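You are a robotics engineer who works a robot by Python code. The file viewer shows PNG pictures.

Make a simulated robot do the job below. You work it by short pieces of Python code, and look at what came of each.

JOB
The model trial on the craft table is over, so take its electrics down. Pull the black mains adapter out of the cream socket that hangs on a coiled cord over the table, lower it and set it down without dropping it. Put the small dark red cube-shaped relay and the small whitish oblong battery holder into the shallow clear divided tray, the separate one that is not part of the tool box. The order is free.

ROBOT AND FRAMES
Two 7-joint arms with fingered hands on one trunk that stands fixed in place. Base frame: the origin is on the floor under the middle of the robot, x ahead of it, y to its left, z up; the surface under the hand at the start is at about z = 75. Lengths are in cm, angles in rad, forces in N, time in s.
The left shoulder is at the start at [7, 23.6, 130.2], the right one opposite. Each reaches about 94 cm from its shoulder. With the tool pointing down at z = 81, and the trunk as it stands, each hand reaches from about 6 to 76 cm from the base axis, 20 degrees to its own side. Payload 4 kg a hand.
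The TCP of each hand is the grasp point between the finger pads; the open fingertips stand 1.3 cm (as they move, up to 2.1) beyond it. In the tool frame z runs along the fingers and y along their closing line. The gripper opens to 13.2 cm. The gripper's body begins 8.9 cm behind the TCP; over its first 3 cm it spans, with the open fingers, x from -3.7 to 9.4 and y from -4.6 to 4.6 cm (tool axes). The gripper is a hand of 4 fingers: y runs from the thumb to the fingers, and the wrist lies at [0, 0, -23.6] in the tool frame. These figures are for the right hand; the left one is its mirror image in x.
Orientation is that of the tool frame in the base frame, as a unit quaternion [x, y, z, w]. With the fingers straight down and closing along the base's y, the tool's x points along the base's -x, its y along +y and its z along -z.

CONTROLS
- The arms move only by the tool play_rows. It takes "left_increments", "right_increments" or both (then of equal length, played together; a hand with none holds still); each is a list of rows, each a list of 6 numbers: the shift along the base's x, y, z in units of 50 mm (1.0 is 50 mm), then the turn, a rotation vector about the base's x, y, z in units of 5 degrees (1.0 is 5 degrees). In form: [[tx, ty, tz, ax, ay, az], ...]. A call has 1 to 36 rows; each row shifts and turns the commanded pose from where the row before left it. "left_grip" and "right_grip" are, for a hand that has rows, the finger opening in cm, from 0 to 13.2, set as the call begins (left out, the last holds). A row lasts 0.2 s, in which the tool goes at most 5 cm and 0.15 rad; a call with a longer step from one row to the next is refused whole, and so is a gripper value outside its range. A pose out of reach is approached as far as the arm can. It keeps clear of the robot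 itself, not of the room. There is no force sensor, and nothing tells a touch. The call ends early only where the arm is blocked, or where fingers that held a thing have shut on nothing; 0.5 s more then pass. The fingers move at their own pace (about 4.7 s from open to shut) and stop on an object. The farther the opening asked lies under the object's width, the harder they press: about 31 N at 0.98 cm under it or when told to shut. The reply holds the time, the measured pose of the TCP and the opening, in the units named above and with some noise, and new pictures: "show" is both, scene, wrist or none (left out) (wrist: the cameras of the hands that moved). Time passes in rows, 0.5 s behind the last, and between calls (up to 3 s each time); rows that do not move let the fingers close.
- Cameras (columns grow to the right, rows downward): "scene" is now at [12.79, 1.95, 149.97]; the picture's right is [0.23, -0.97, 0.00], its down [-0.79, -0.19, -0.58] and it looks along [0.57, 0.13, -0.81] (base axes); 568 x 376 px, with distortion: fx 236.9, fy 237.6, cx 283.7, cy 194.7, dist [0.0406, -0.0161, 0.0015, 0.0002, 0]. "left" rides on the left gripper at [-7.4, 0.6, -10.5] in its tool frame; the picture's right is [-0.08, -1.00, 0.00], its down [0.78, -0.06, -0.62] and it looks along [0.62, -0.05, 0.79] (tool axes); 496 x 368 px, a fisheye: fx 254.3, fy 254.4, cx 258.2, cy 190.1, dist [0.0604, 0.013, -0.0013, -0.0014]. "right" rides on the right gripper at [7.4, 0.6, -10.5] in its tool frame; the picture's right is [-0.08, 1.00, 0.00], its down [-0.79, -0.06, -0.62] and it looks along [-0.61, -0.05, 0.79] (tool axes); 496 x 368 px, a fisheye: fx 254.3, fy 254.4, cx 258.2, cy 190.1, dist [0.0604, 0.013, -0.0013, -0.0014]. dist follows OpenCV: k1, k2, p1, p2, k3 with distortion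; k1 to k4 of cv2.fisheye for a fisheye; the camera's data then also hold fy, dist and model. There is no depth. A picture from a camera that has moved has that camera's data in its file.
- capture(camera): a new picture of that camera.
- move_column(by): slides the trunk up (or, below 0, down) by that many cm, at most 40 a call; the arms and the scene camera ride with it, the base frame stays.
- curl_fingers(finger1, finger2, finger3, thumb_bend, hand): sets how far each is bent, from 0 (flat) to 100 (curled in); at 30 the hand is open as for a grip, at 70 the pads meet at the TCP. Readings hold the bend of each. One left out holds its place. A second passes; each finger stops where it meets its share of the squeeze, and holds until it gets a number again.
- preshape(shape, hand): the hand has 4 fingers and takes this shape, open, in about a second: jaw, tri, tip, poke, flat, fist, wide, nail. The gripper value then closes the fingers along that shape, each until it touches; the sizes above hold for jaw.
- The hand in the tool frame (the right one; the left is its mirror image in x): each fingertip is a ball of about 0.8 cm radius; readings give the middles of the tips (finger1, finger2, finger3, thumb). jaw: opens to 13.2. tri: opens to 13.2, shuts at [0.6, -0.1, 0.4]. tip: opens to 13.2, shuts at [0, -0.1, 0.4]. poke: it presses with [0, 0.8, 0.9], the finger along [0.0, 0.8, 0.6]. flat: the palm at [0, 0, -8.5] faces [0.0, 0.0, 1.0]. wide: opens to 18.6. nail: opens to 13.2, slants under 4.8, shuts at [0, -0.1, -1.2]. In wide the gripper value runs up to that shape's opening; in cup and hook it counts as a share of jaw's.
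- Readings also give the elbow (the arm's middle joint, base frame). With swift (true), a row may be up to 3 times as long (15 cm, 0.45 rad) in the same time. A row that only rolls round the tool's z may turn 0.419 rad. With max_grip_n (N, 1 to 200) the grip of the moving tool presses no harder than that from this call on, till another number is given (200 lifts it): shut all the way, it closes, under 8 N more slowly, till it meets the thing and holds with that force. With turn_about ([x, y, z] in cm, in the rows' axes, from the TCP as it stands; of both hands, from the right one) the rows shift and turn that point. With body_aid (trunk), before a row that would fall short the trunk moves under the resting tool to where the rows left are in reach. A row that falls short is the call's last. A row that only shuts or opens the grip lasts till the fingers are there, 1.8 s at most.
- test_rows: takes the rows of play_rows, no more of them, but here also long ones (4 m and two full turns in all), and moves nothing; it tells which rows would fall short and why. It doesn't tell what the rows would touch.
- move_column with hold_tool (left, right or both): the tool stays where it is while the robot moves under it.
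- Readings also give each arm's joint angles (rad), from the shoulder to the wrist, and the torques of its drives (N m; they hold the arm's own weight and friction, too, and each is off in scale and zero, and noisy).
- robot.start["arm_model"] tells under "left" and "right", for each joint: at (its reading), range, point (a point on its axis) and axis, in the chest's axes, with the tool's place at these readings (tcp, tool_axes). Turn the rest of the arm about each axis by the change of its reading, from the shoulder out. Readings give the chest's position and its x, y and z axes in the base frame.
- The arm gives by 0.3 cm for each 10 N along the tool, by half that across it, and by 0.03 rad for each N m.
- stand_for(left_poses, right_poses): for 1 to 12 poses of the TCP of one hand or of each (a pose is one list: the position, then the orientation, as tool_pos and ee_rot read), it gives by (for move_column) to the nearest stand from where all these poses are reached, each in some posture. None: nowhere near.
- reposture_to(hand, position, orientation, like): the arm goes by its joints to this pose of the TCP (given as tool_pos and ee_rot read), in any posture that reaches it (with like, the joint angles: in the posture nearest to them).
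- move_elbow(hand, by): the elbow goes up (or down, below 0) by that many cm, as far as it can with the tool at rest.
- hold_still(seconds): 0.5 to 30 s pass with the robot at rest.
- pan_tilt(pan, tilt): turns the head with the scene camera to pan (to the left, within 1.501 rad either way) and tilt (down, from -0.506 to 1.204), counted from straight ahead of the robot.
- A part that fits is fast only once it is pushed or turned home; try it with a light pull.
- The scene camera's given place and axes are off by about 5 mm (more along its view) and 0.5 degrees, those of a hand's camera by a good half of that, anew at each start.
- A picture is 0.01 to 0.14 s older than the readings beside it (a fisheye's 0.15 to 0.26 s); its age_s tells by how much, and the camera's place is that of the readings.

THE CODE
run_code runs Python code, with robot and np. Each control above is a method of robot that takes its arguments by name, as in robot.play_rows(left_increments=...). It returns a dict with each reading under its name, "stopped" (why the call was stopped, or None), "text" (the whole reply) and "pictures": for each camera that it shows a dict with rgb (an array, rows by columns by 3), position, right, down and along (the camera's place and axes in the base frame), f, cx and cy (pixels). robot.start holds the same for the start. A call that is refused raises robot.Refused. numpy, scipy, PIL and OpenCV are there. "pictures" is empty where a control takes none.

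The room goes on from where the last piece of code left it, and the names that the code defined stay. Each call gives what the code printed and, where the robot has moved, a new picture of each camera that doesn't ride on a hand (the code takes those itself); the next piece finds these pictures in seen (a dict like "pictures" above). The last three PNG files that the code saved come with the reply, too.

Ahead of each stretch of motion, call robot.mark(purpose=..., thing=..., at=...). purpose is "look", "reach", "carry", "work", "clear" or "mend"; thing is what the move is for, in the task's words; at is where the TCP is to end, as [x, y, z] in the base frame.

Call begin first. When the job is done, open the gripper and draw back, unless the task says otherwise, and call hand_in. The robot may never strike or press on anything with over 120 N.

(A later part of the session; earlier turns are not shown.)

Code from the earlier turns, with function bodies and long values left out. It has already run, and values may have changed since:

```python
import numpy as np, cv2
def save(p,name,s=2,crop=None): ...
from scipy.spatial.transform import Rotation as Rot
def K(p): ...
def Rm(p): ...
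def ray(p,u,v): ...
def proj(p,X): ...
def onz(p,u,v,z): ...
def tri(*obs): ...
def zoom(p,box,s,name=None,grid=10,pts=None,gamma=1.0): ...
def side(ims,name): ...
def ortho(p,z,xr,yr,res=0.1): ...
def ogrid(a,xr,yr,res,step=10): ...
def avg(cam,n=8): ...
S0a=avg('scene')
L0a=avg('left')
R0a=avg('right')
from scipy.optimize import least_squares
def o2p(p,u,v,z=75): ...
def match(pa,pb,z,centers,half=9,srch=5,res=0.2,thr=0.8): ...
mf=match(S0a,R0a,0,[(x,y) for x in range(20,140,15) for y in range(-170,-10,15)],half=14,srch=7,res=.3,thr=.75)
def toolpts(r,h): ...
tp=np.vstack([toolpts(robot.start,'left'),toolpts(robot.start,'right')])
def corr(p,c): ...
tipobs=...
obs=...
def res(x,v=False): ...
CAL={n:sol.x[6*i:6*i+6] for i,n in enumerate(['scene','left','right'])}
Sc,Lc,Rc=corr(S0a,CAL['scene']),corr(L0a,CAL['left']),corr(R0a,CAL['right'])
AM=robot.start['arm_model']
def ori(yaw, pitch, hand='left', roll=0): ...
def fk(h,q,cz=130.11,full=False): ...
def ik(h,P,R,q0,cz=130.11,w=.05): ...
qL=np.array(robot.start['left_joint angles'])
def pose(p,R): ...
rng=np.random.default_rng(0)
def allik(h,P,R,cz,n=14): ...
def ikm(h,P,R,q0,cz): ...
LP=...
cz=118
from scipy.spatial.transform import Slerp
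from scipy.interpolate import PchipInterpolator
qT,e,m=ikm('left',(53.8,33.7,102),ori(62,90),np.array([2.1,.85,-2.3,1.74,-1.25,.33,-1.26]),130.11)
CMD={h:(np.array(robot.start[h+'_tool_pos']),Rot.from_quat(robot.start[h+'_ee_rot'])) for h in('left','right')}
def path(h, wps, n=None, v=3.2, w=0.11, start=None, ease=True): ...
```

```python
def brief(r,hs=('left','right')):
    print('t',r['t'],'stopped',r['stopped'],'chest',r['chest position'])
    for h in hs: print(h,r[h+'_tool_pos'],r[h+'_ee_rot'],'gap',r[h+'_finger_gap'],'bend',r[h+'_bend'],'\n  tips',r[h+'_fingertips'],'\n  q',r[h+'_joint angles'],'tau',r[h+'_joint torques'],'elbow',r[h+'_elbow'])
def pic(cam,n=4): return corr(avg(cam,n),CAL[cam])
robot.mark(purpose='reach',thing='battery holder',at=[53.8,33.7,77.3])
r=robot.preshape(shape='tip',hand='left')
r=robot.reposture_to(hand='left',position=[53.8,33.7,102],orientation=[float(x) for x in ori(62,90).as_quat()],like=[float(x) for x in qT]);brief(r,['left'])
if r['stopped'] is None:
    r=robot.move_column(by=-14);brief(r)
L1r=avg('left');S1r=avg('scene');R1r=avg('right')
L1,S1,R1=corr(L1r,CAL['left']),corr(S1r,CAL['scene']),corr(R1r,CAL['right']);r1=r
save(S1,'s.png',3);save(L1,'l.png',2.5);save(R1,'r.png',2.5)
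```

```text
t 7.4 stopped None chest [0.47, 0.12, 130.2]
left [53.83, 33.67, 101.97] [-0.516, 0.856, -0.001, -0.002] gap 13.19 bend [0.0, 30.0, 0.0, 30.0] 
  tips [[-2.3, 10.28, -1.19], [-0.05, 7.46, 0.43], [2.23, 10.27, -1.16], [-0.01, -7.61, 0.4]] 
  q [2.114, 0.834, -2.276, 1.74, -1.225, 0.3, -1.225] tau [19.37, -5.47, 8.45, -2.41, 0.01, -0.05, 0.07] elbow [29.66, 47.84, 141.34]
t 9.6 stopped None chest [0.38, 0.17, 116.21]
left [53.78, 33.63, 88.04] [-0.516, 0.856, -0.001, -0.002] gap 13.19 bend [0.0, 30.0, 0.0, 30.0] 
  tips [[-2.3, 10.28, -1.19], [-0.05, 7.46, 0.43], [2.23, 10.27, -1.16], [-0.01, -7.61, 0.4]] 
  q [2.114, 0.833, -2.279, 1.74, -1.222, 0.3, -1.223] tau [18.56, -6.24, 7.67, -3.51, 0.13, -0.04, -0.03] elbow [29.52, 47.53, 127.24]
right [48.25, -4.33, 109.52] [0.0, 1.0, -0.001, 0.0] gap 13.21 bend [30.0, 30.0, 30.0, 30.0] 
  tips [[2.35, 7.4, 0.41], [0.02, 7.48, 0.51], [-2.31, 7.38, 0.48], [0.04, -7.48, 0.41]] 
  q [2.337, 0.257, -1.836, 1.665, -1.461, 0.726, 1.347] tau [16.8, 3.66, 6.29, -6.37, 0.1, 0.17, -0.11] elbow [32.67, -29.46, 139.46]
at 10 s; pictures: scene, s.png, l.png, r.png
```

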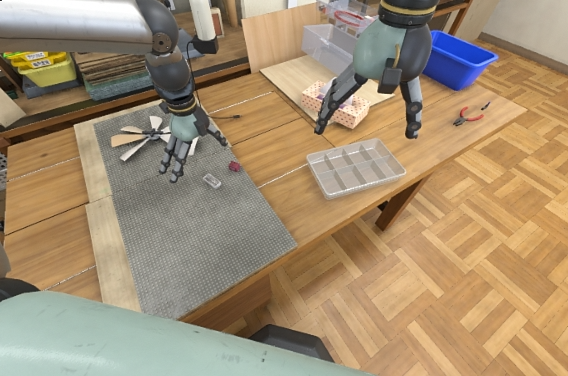

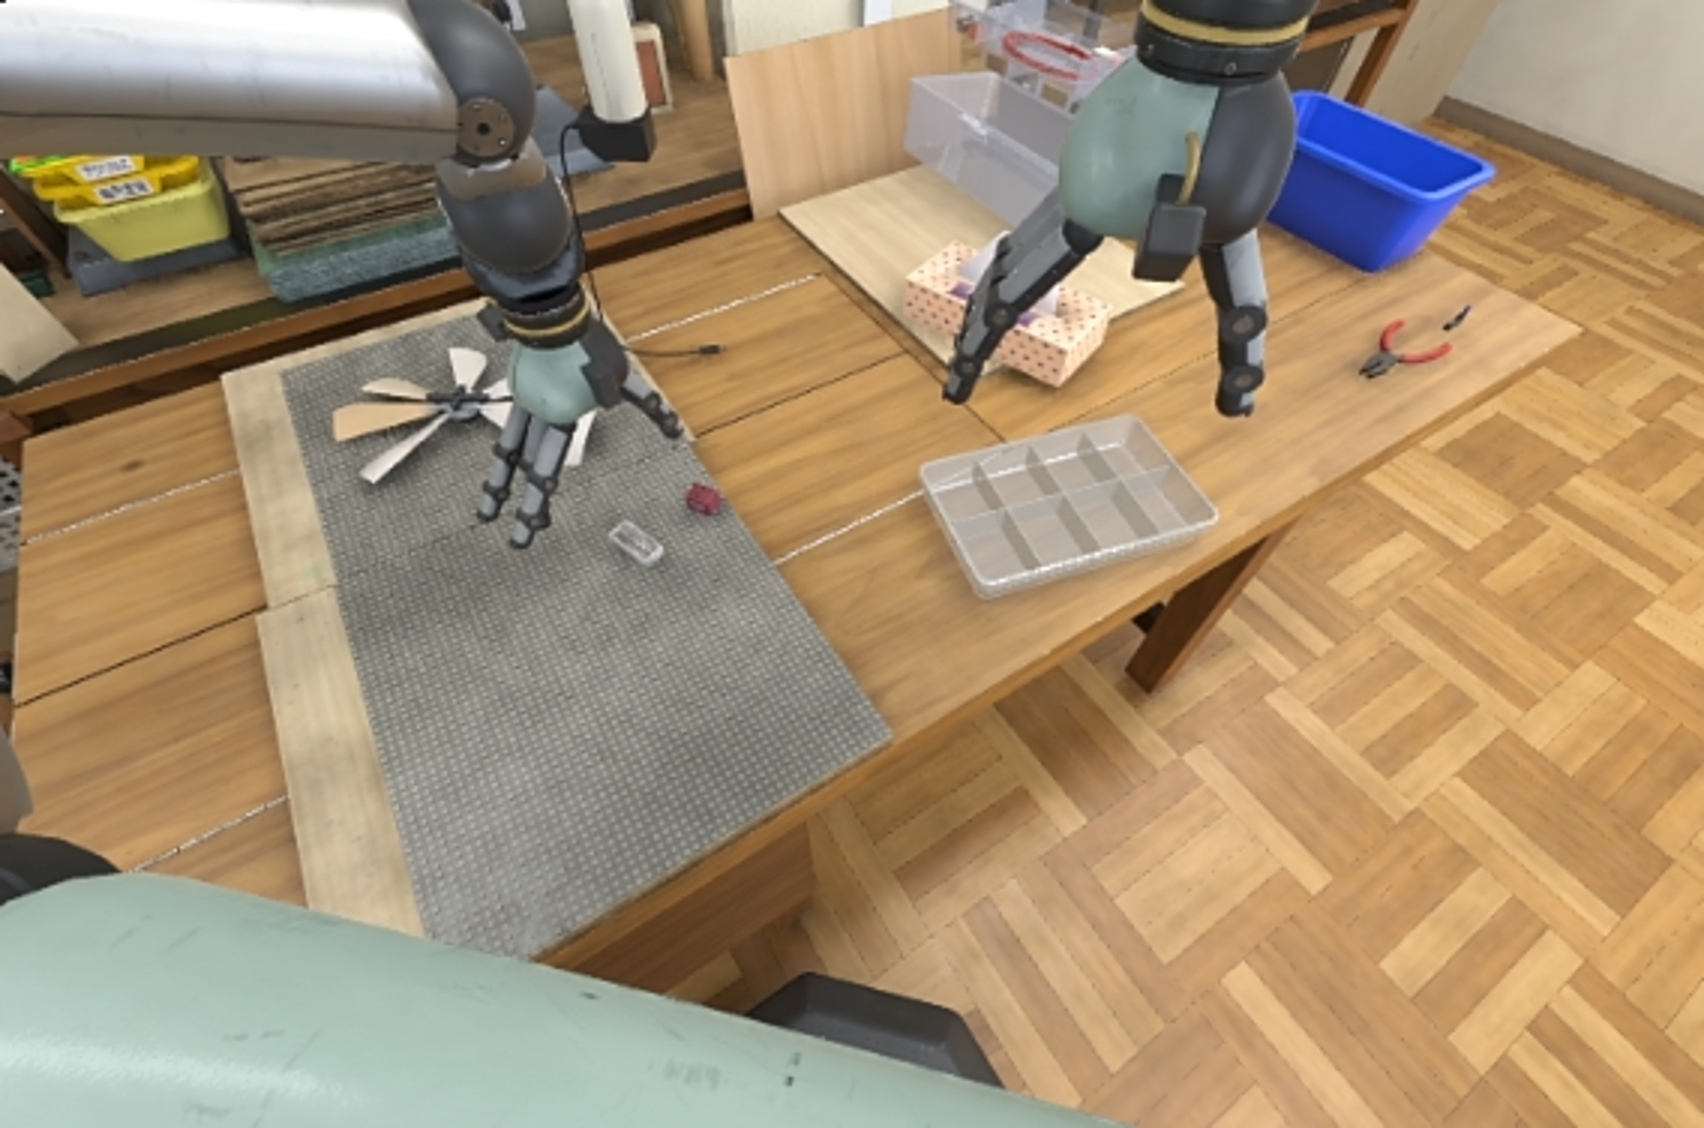

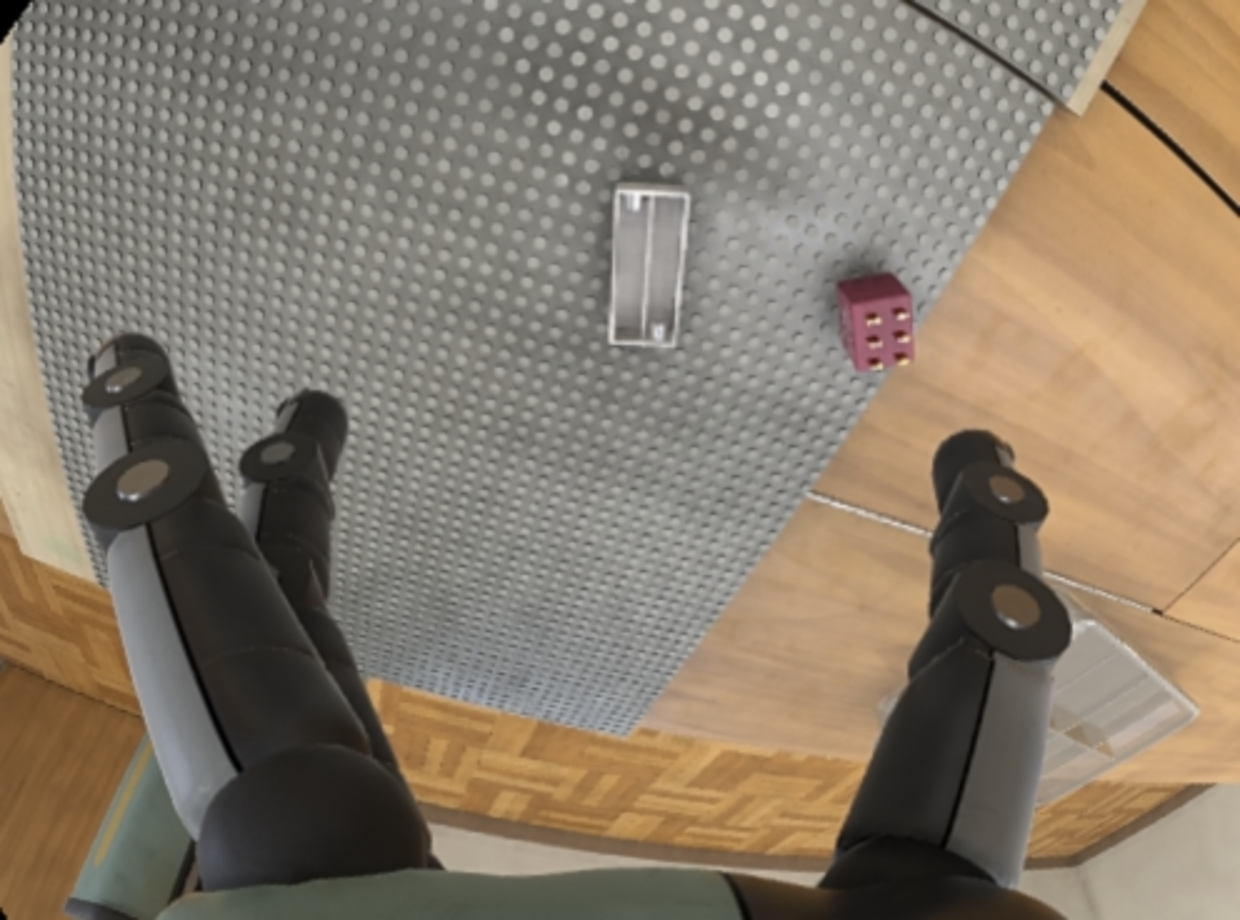

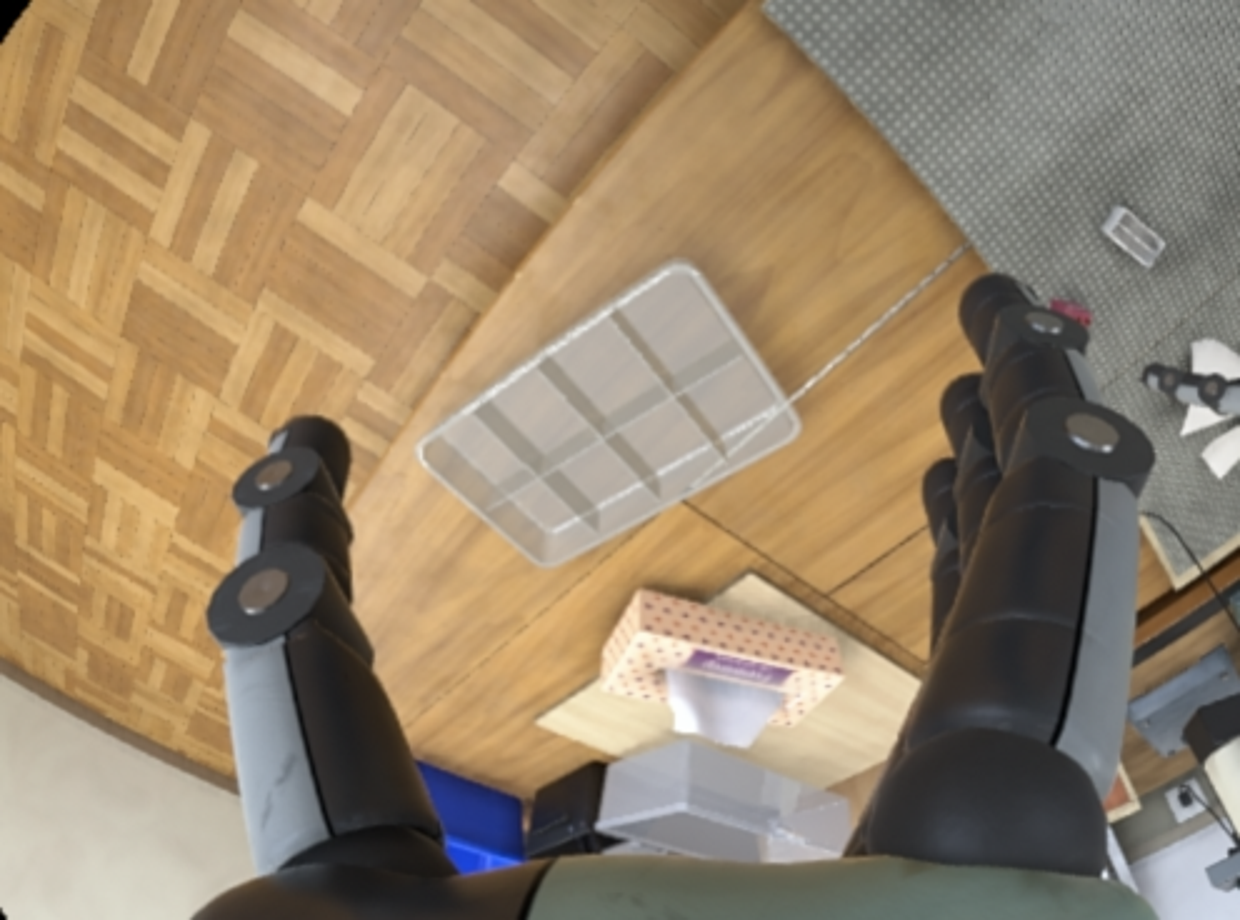

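```python
side([zoom(L1,(232,62,290,148),10),zoom(L1,(325,98,378,160),14)],'a.png')
side([zoom(S1,(195,155,250,197),14),zoom(R1,(410,72,475,140),12)],'b.png')
side([zoom(S1,(298,130,412,208),8),zoom(R1,(160,95,328,232),6)],'c.png')
# stud pitch
for z in (75.5,76):
    a=ortho(L1,z,(42,58),(37,50),.04);g=cv2.cvtColor(a,cv2.COLOR_RGB2GRAY).astype(float);g-=cv2.GaussianBlur(g,(0,0),15)
    g*=np.outer(np.hanning(g.shape[0]),np.hanning(g.shape[1]));F=np.abs(np.fft.fft2(g,(4096,4096)));fr=np.fft.fftfreq(4096,.04)
    for sx in (1,-1):
        M=F*(np.outer(fr>0.4,sx*fr>0.4));i,j=np.unravel_index(M.argmax(),M.shape);print(z,1/np.hypot(fr[i],fr[j]),np.degrees(np.arctan2(fr[j],fr[i])))
for z in (75.5,76):
    a=ortho(L0c:=Lc,z,(38,56),(28,50),.04);g=cv2.cvtColor(a,cv2.COLOR_RGB2GRAY).astype(float);g-=cv2.GaussianBlur(g,(0,0),15)
    g*=np.outer(np.hanning(g.shape[0]),np.hanning(g.shape[1]));F=np.abs(np.fft.fft2(g,(4096,4096)))
    for sx in (1,-1):
        M=F*(np.outer(fr>0.6,sx*fr>0.6));i,j=np.unravel_index(M.argmax(),M.shape);print('L0',z,1/np.hypot(fr[i],fr[j]),np.degrees(np.arctan2(fr[j],fr[i])))
```

```text
75.5 0.8395099639826373 45.0
75.5 0.8394879235262352 -45.415179541144866
76 0.821648049855347 45.0
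76 0.821627386481902 -45.40634623330903
L0 75.5 0.815841566082034 44.59651526494125
L0 75.5 0.8187395884358585 -45.20245774221819
L0 76 0.8101366602697094 44.59933674420785
L0 76 0.8101366602697094 -45.40066325579215
at 10 s; pictures: a.png, b.png, c.png
```

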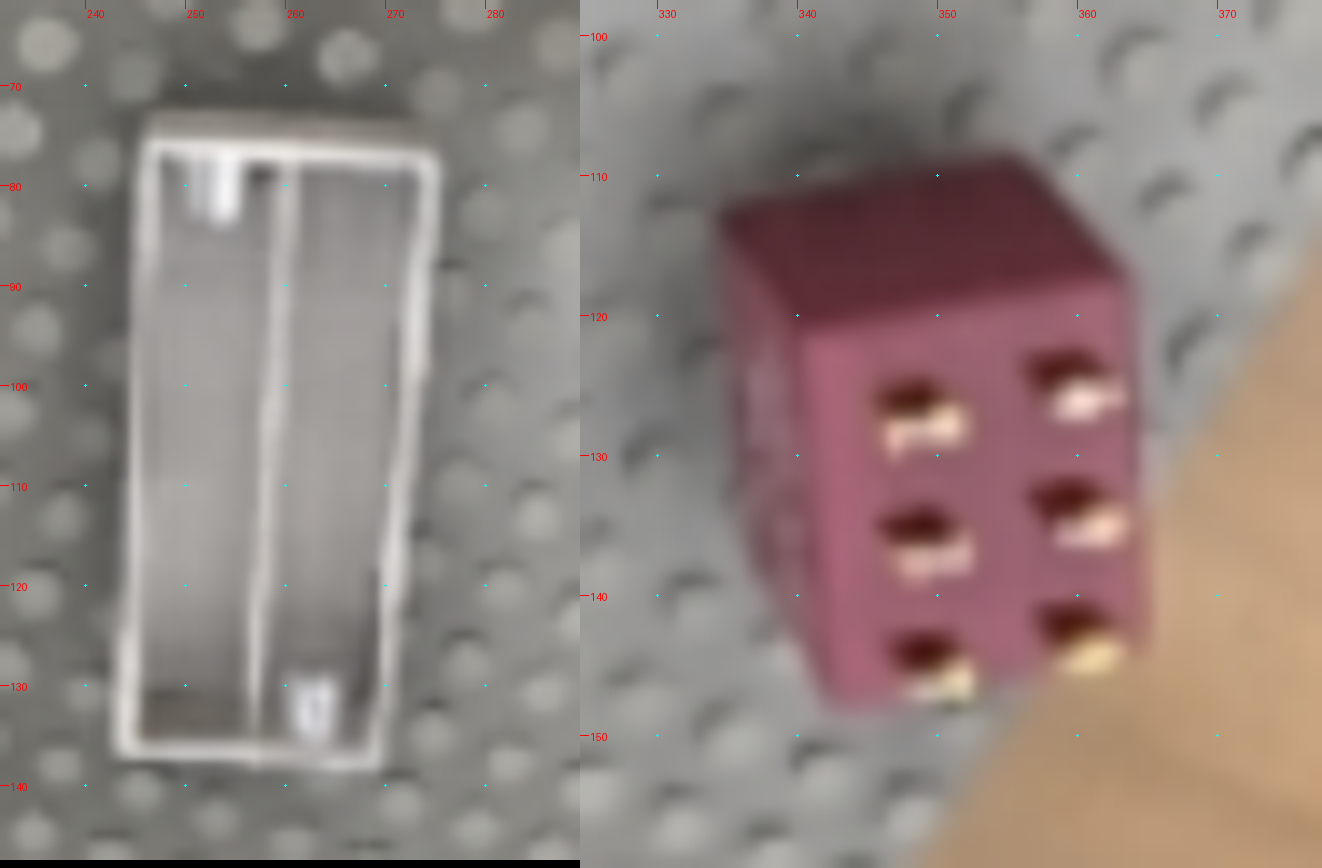

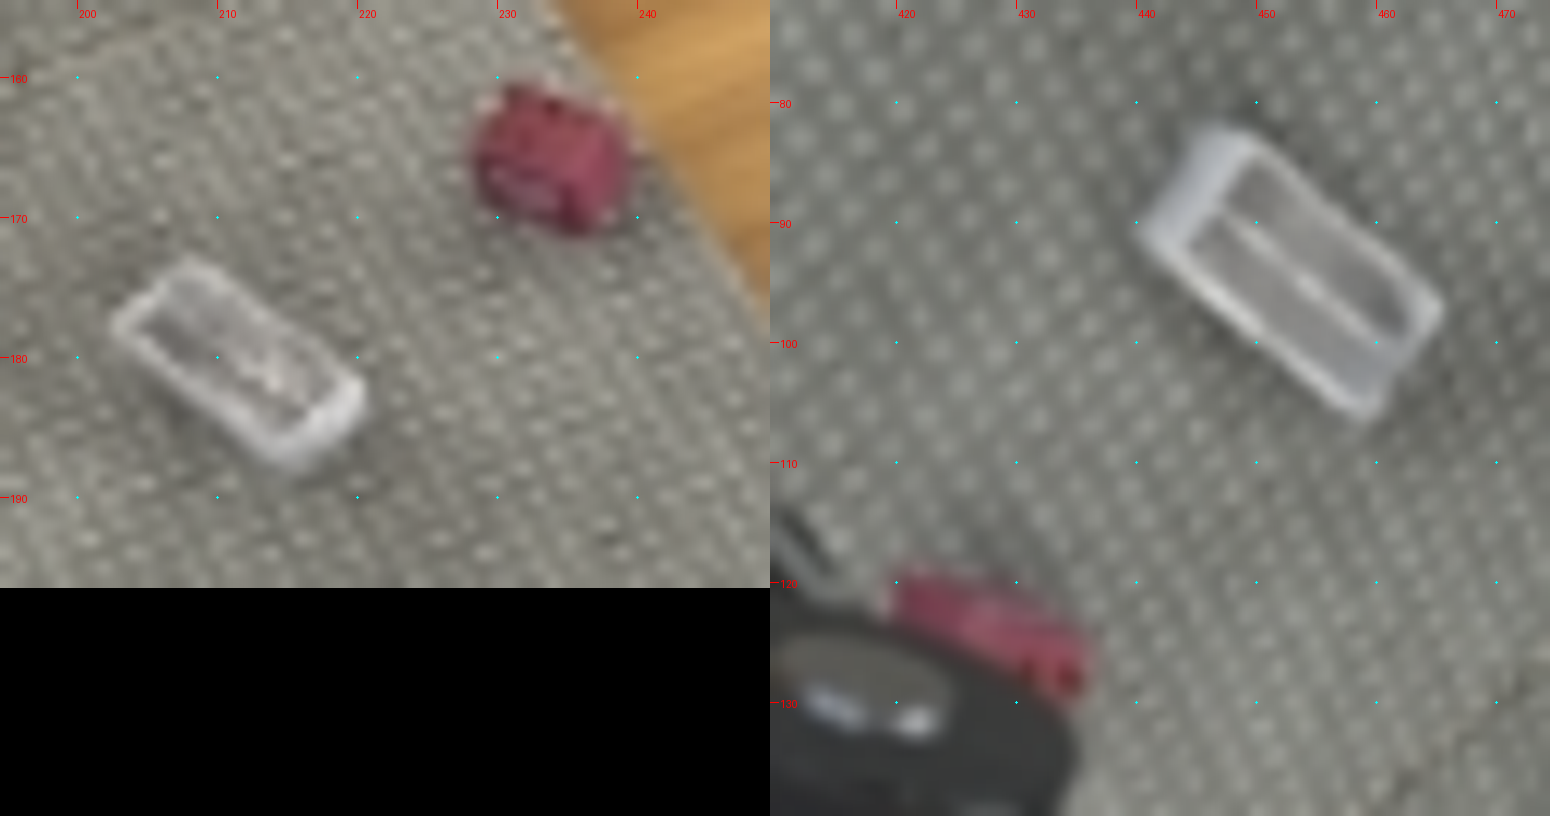

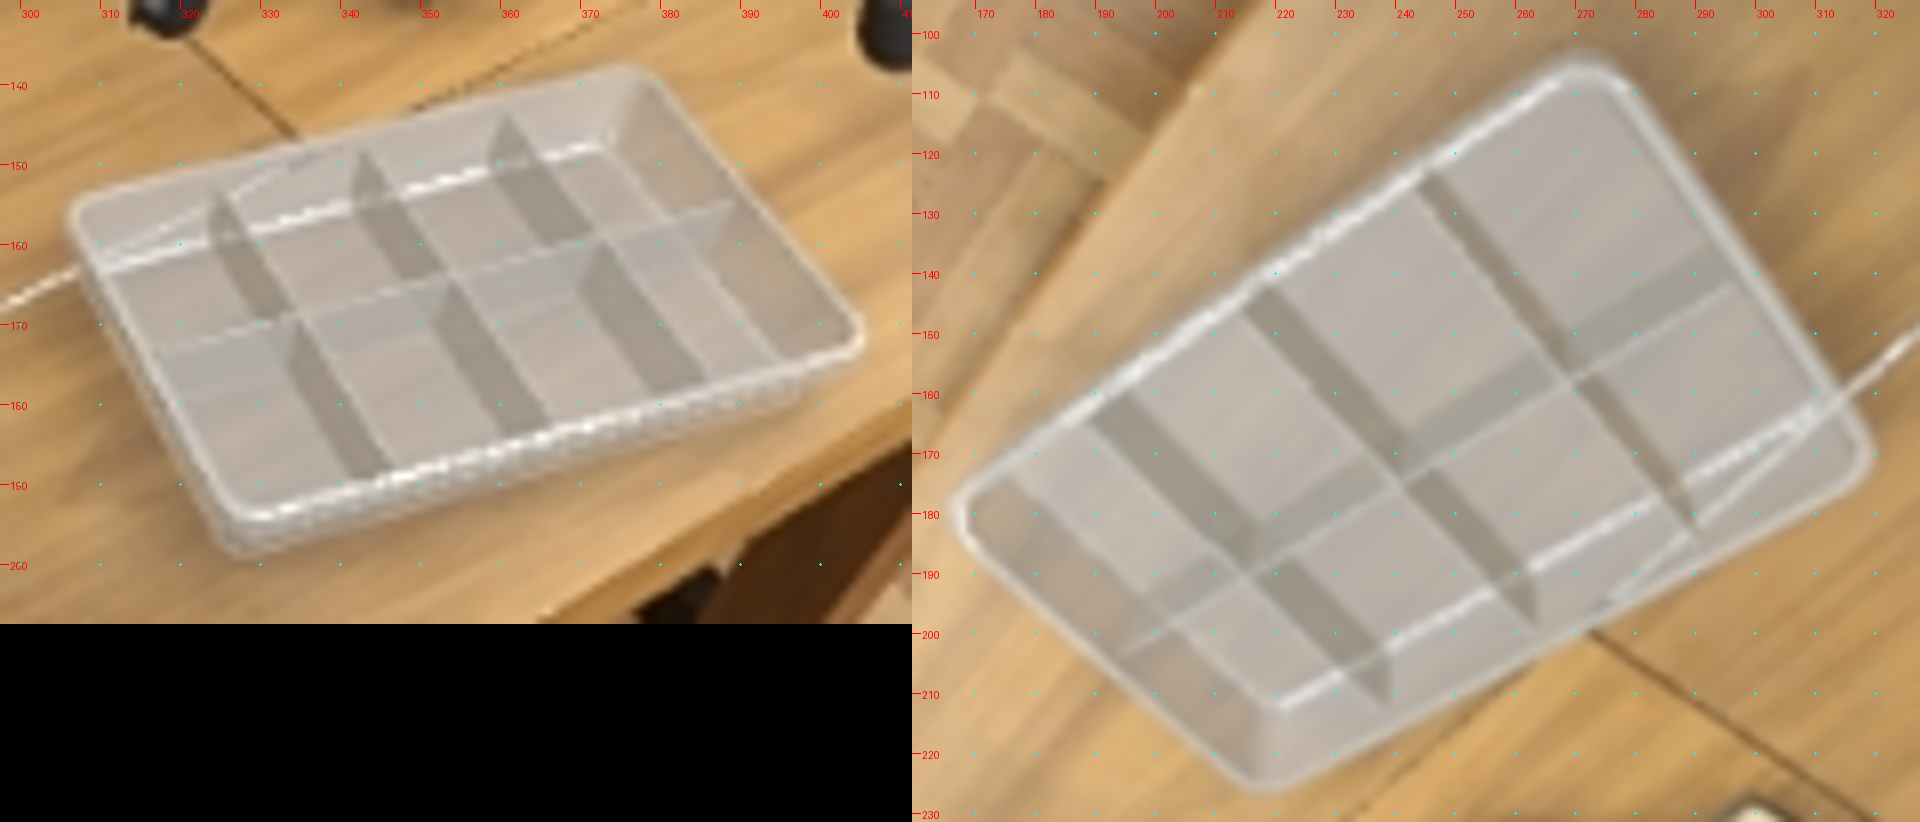

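```python
V={'S':('scene',S0a),'L':('left',L0a),'R':('right',R0a),'S1':('scene',S1r),'L1':('left',L1r),'R1':('right',R1r)}
def s3(u,v): return (u/3-.33,v/3-.33)
def s25(u,v): return (u/2.5-.3,v/2.5-.3)
F={}
F['Tj']=('t',{**obs[0][1],'S1':s3(903,351),'R1':s25(830,594)})
F['knot']=('t',{**obs[1][1],'S1':s3(131,466)})
F['matc']=('m',{**obs[2][1],'S1':s3(891,738),'R1':s25(763,9),'L1':s25(628,736)})
F['bk']=('b',obs[3][1]);F['bc']=('b',{**obs[4][1],'S1':s3(258,614)})
F['h1']=('h',dict(S=(212.5,202),R=(429,77.3),L=(316.2,29),S1=(202.2,177.3),R1=(465.8,97),L1=(245.5,75.3)))
F['h2']=('h',dict(S=(217.5,197.7),R=(423,84.8),L=(323.5,19),S1=(208,172.3),R1=(459.3,107),L1=(275.3,76.7)))
F['h3']=('h',dict(S=(228.7,206.5),L=(345.3,36.5),S1=(220.6,181.7),R1=(442.3,92.3),L1=(269.3,138.7)))
F['h4']=('h',dict(L=(338.6,45.8),R1=(449,82.7),L1=(242.8,137.3)))
for n,k,a,b in [('r1',-7,(306.8,154.3),(319,172)),('r2',-6,(377.3,138),(217,226.3)),('r3',-5,(405,172),(166.5,179)),('r4',-4,(328,194),(272,106))]: F[n]=('r',{**obs[k][1],'S1':a,'R1':b})
F['d1']=('d',dict(S=(327,195),R=(267,126),S1=(334.2,169),R1=(269.5,157.7)))
F['d2']=('d',dict(S=(344.5,189.7),R=(243.5,141.5),S1=(354,163.8),R1=(240.5,175)))
F['d3']=('d',dict(S=(361.3,185.2),R=(222.3,155.5),S1=(372.3,159),R1=(214.7,190.5)))
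F['d4']=('d',dict(S=(319.8,179.8),R=(284.5,149.3),S1=(324.7,152.8),R1=(290.5,184.5)))
F['d5']=('d',dict(S=(335.5,174.5),R=(262.3,163),S1=(343,147.7),R1=(263.7,199.5)))
F['fl']=('fl',dict(S=(362,173),R=(225,178),S1=(373,147.5),R1=(220,212.5)))
for i,m in enumerate(mf):
    if m[4]>.9: F['f%d'%i]=('f',{'S':m[5],'R':m[6]})
tp1=toolpts(r1,'left')
KN=[(k,tp[i],(u,v),1 if k=='S' else 2.5) for k,i,u,v in tipobs]
KN+=[('S1',tp1[2],s3(521,540),1),('S1',tp1[0],s3(487,514),1),('S1',tp1[3],s3(673,431),1)]
def BA(F,KN,zp,verbose=True):
    lev=sorted({l for l,_ in F.values()}-{'f'});names=list(F);nl=len(lev)
    z0=dict(t=75,m=76.5,b=76.3,h=78,r=79.5,d=79,fl=75.3)
    X0=[]
    for n in names:
        l,o=F[n];k=list(o)[0];X0.append(onz(corr(V[k][1],CAL[V[k][0]]),*o[k],0 if l=='f' else z0.get(l,77))[:2])
    def res(x,v=False):
        C={k:x[6*i:6*i+6] for i,k in enumerate(['scene','left','right'])};Z=dict(zip(lev,x[18:18+nl]));Z['f']=0;X=x[18+nl:].reshape(-1,2)
        P={k:corr(p,C[c]) for k,(c,p) in V.items()};r=[]
        for k in C:
            s=1 if k=='scene' else .6; r+=list(C[k][:3]/(np.array([.5,.5,.8])*s))+list(C[k][3:]/(.009*s))
        for k,Xk,uv,sg in KN:
            e=proj(P[k],Xk)[0]-uv;r+=list(e/sg)
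            if v and np.abs(e).max()>sg:print('known',k,e.round(1))
        for n,xy in zip(names,X):
            l,o=F[n]
            for k,uv in o.items():
                e=proj(P[k],[*xy,Z[l]])[0]-uv;r+=list(e/.6)
                if v and np.abs(e).max()>1:print(n,k,e.round(1))
        for l,(z,s) in zp.items(): r.append((Z[l]-z)/s)
        return np.array(r)
    sol=least_squares(res,np.r_[CAL['scene'],CAL['left'],CAL['right'],[z0.get(l,77) for l in lev],np.ravel(X0)],x_scale='jac',loss='soft_l1')
    res(sol.x,verbose)
    C={n:sol.x[6*i:6*i+6] for i,n in enumerate(['scene','left','right'])};Z=dict(zip(lev,sol.x[18:18+nl].round(2).tolist()))
    return C,Z,{n:xy.round(2) for n,xy in zip(names,sol.x[18+nl:].reshape(-1,2)) if F[n][0]!='f'}
CAL,Z,XY=BA(F,KN,{'t':(75,.5)});print({k:v.round(4) for k,v in CAL.items()},Z,XY)
Sc,Lc,Rc,S1,L1,R1=[corr(V[k][1],CAL[V[k][0]]) for k in ['S','L','R','S1','L1','R1']]
print('L1 pos',L1['position'],L1r['position'])
print('holder bottom',onz(L1,246,72.5,76.6),onz(L1,274,73.7,76.6))
print('relay bottom',[onz(L1,*uv,76.6).round(2) for uv in[(334.2,112.5),(355.8,108.2),(336.5,138)]])
for z in(78.6,79):print('relay top',[onz(L1,*uv,z).round(2) for uv in[(340.3,121.3),(364,116.7),(342.3,148.7),(365.3,144)]])
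```

```text
Tj R [1.3 0.1]
Tj R1 [-1.6 -0.3]
matc R1 [-1.6 -2.1]
d4 R1 [-0.3 -1. ]
{'scene': array([ 1.5140e-01,  1.7040e-01,  1.0919e+00,  3.0000e-03,  1.0500e-02,
       -4.0000e-04]), 'left': array([ 0.1503, -0.274 , -0.1852,  0.0036,  0.0018,  0.0006]), 'right': array([ 0.3257, -0.0783,  0.1635, -0.0175,  0.0063, -0.0018])} {'b': 76.27, 'd': 79.57, 'fl': 76.44, 'h': 77.91, 'm': 76.13, 'r': 79.31, 't': 74.99} {'Tj': array([95.69, 12.99]), 'knot': array([53.34, 94.99]), 'matc': array([39.7 ,  3.83]), 'bk': array([38.93, 61.82]), 'bc': array([38.25, 65.97]), 'h1': array([54.39, 36.9 ]), 'h2': array([56.52, 35.85]), 'h3': array([53.95, 30.85]), 'h4': array([51.86, 31.94]), 'r1': array([70.22,  6.73]), 'r2': array([ 84.07, -15.93]), 'r3': array([ 69.74, -24.28]), 'r4': array([56.03, -1.97]), 'd1': array([65.98, -2.87]), 'd2': array([69.64, -8.73]), 'd3': array([ 73.15, -14.48]), 'd4': array([72.5 ,  1.02]), 'd5': array([76.24, -4.63]), 'fl': array([ 82.4 , -15.38])}
L1 pos [57.03881915 40.71321986 98.52633139] [56.77 40.47 98.55]
holder bottom [54.35457111 36.85830875 76.6       ] [56.47748941 35.83216251 76.6       ]
relay bottom [array([60.35, 30.48, 76.6 ]), array([62.43, 30.17, 76.6 ]), array([59.9 , 27.82, 76.6 ])]
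relay top [array([60.35, 30.44, 78.6 ]), array([62.49, 30.11, 78.6 ]), array([59.89, 27.72, 78.6 ]), array([62.1 , 27.39, 78.6 ])]
relay top [array([60.28, 30.65, 79.  ]), array([62.38, 30.33, 79.  ]), array([59.83, 27.98, 79.  ]), array([62.  , 27.66, 79.  ])]
at 10 s; pictures: none, as the robot has not moved
```

```python
CMD['left']=(np.array([53.8,33.67,88.0]),ori(62,90));CMD['right']=(np.array([48.32,-4.24,109.53]),ori(180,90,'right'))
def go(L=None,R=None,n=None,v=3.2,w=.11,test=False,ease=True,**kw):
    hs={h:wp for h,wp in(('left',L),('right',R)) if wp}
    if n is None: n=max(len(path(h,wp,None,v,w)) for h,wp in hs.items())
    a={h+'_increments':path(h,wp,n,v,w,ease=ease) for h,wp in hs.items()}
    t=robot.test_rows(**a)['text']
    if test or 'every row is in reach' not in t:
        print(n,'rows NOT PLAYED:',t);return None
    r=robot.play_rows(**a,**kw)
    for h,wp in hs.items():
        CMD[h]=(np.array(wp[-1][0],float),wp[-1][1])
        print(h,'err',(np.array(r[h+'_tool_pos'])-CMD[h][0]).round(2),(Rot.from_quat(r[h+'_ee_rot'])*CMD[h][1].inv()).as_rotvec().round(3))
    brief(r,list(hs));return r
robot.mark(purpose='reach',thing='battery holder',at=[54.18,33.88,78.6])
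r=go(L=[((54.18,33.88,78.9),ori(62.8,90))],R=[((55,-26,105),ori(55,35,'right'))],w=.13,left_grip=3.8)
if r:
    L2r=avg('left');S2r=avg('scene');r2=r;L2=corr(L2r,CAL['left']);S2=corr(S2r,CAL['scene'])
    hc=[[*XY[k],77.9] for k in('h1','h2','h3','h4')]
    zoom(L2,(170,90,350,260),6,'l.png',pts=np.vstack([proj(L2,hc),proj(L2,toolpts(r,'left'))]))
    zoom(S2,(150,110,260,215),9,'s.png',pts=proj(S2,toolpts(r,'left')))
    R2r=avg('right');save(R2r,'r.png',2.5)
```

```text
left err [-0.1   0.03  0.04] [-0.004  0.002 -0.002]
right err [ 0.12 -0.42 -0.02] [-0.003  0.002  0.003]
t 14.7 stopped None chest [0.37, -0.05, 115.7]
left [54.08, 33.91, 78.94] [-0.52, 0.854, -0.001, -0.002] gap 3.89 bend [0.0, 59.0, 0.0, 58.0] 
  tips [[-2.3, 10.31, -1.32], [0.04, 2.61, 0.57], [2.3, 10.32, -1.32], [0.0, -2.88, 0.26]] 
  q [1.855, 0.852, -2.185, 1.663, -1.155, 0.15, -1.262] tau [20.64, -3.17, 7.67, -1.52, 0.05, 0.02, 0.05] elbow [31.27, 47.95, 121.21]
right [55.12, -26.42, 104.98] [0.787, 0.411, 0.408, -0.213] gap 13.21 bend [30.0, 30.0, 30.0, 30.0] 
  tips [[2.35, 7.4, 0.41], [0.02, 7.48, 0.51], [-2.31, 7.38, 0.48], [0.04, -7.48, 0.41]] 
  q [1.878, 1.47, -1.646, 2.049, -0.803, 0.4, 3.016] tau [11.05, -4.16, 9.46, -2.11, 1.61, 0.3, -0.1] elbow [13.4, -57.97, 117.53]
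at 15 s; pictures: scene, l.png, s.png, r.png
```

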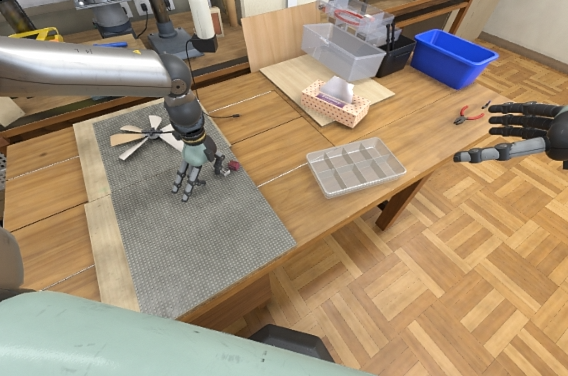

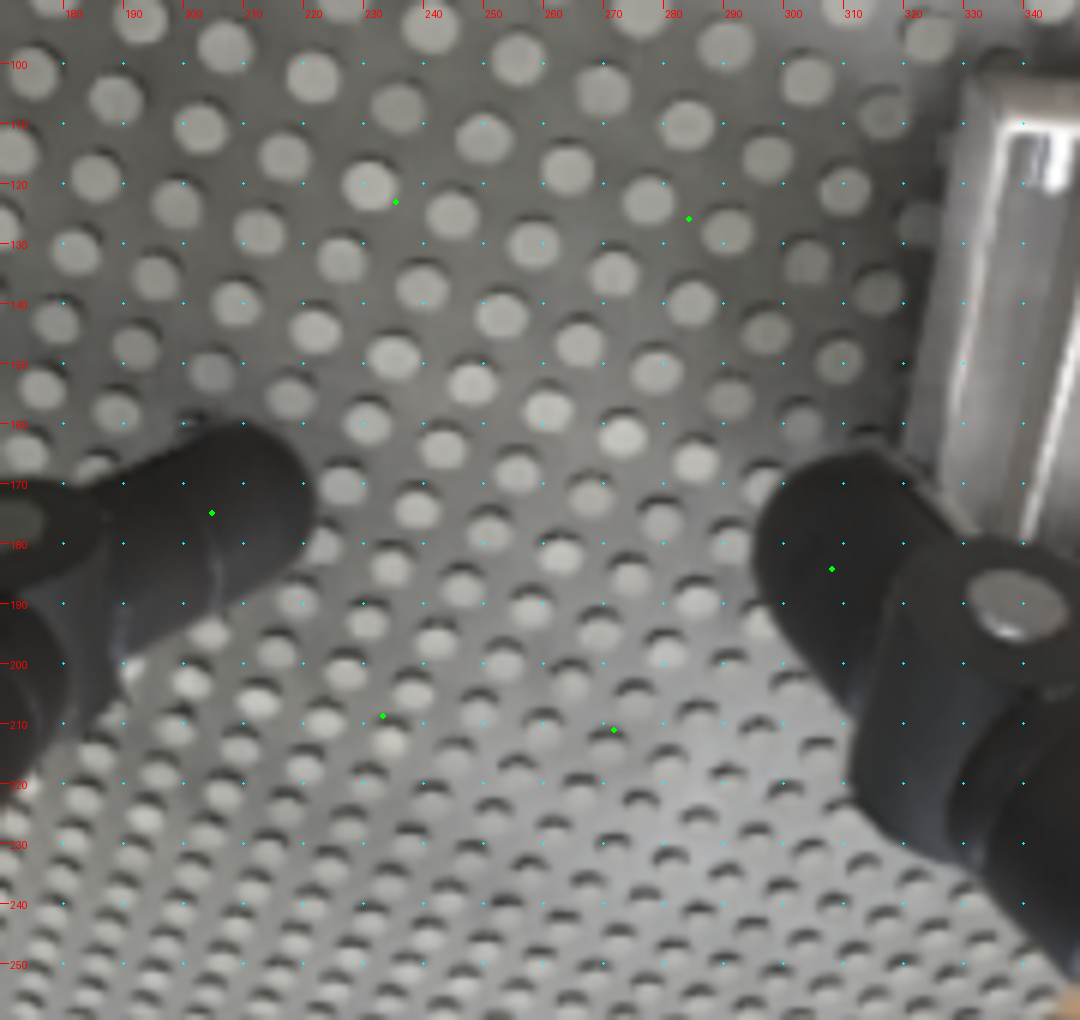

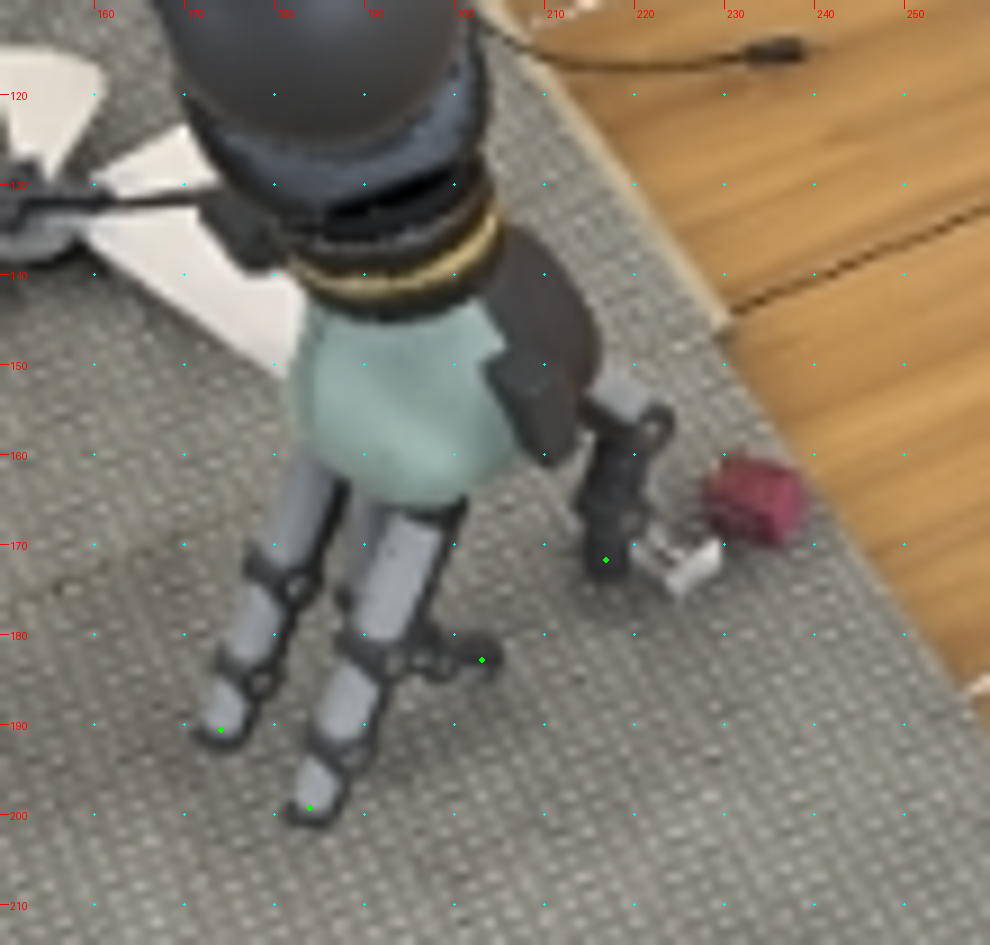

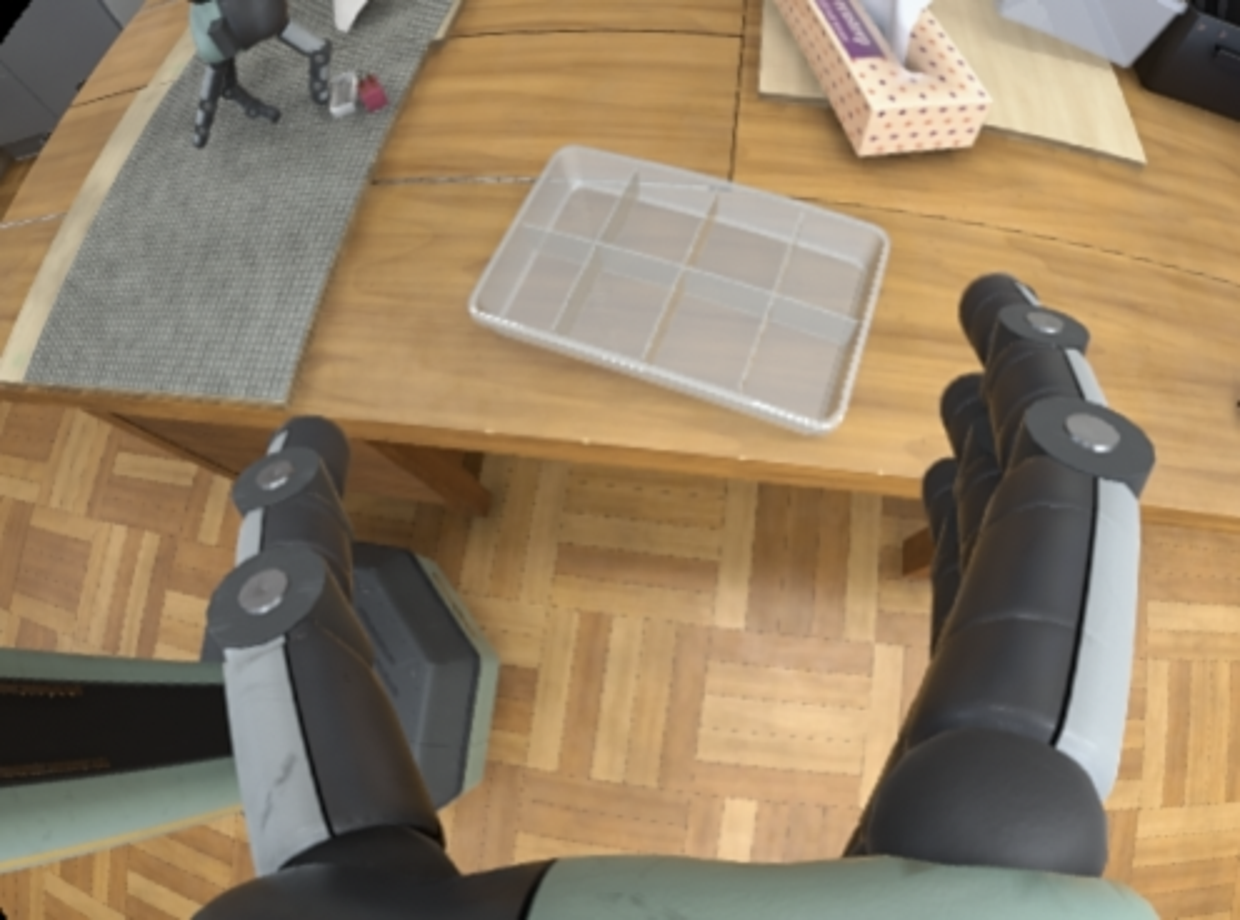

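```python
L2b=pic('left');print(np.abs(L2b['rgb'].astype(float)-L2['rgb']).mean())
save(L2,'l.png',2.5)
zoom(L2,(295,85,450,250),7,'a.png')
R2=corr(R2r,CAL['right'])
side([zoom(R2,(100,10,170,60),12),zoom(S2,(205,150,250,185),17)],'b.png')
```

```text
4.013833494039271
at 15 s; pictures: l.png, a.png, b.png
```

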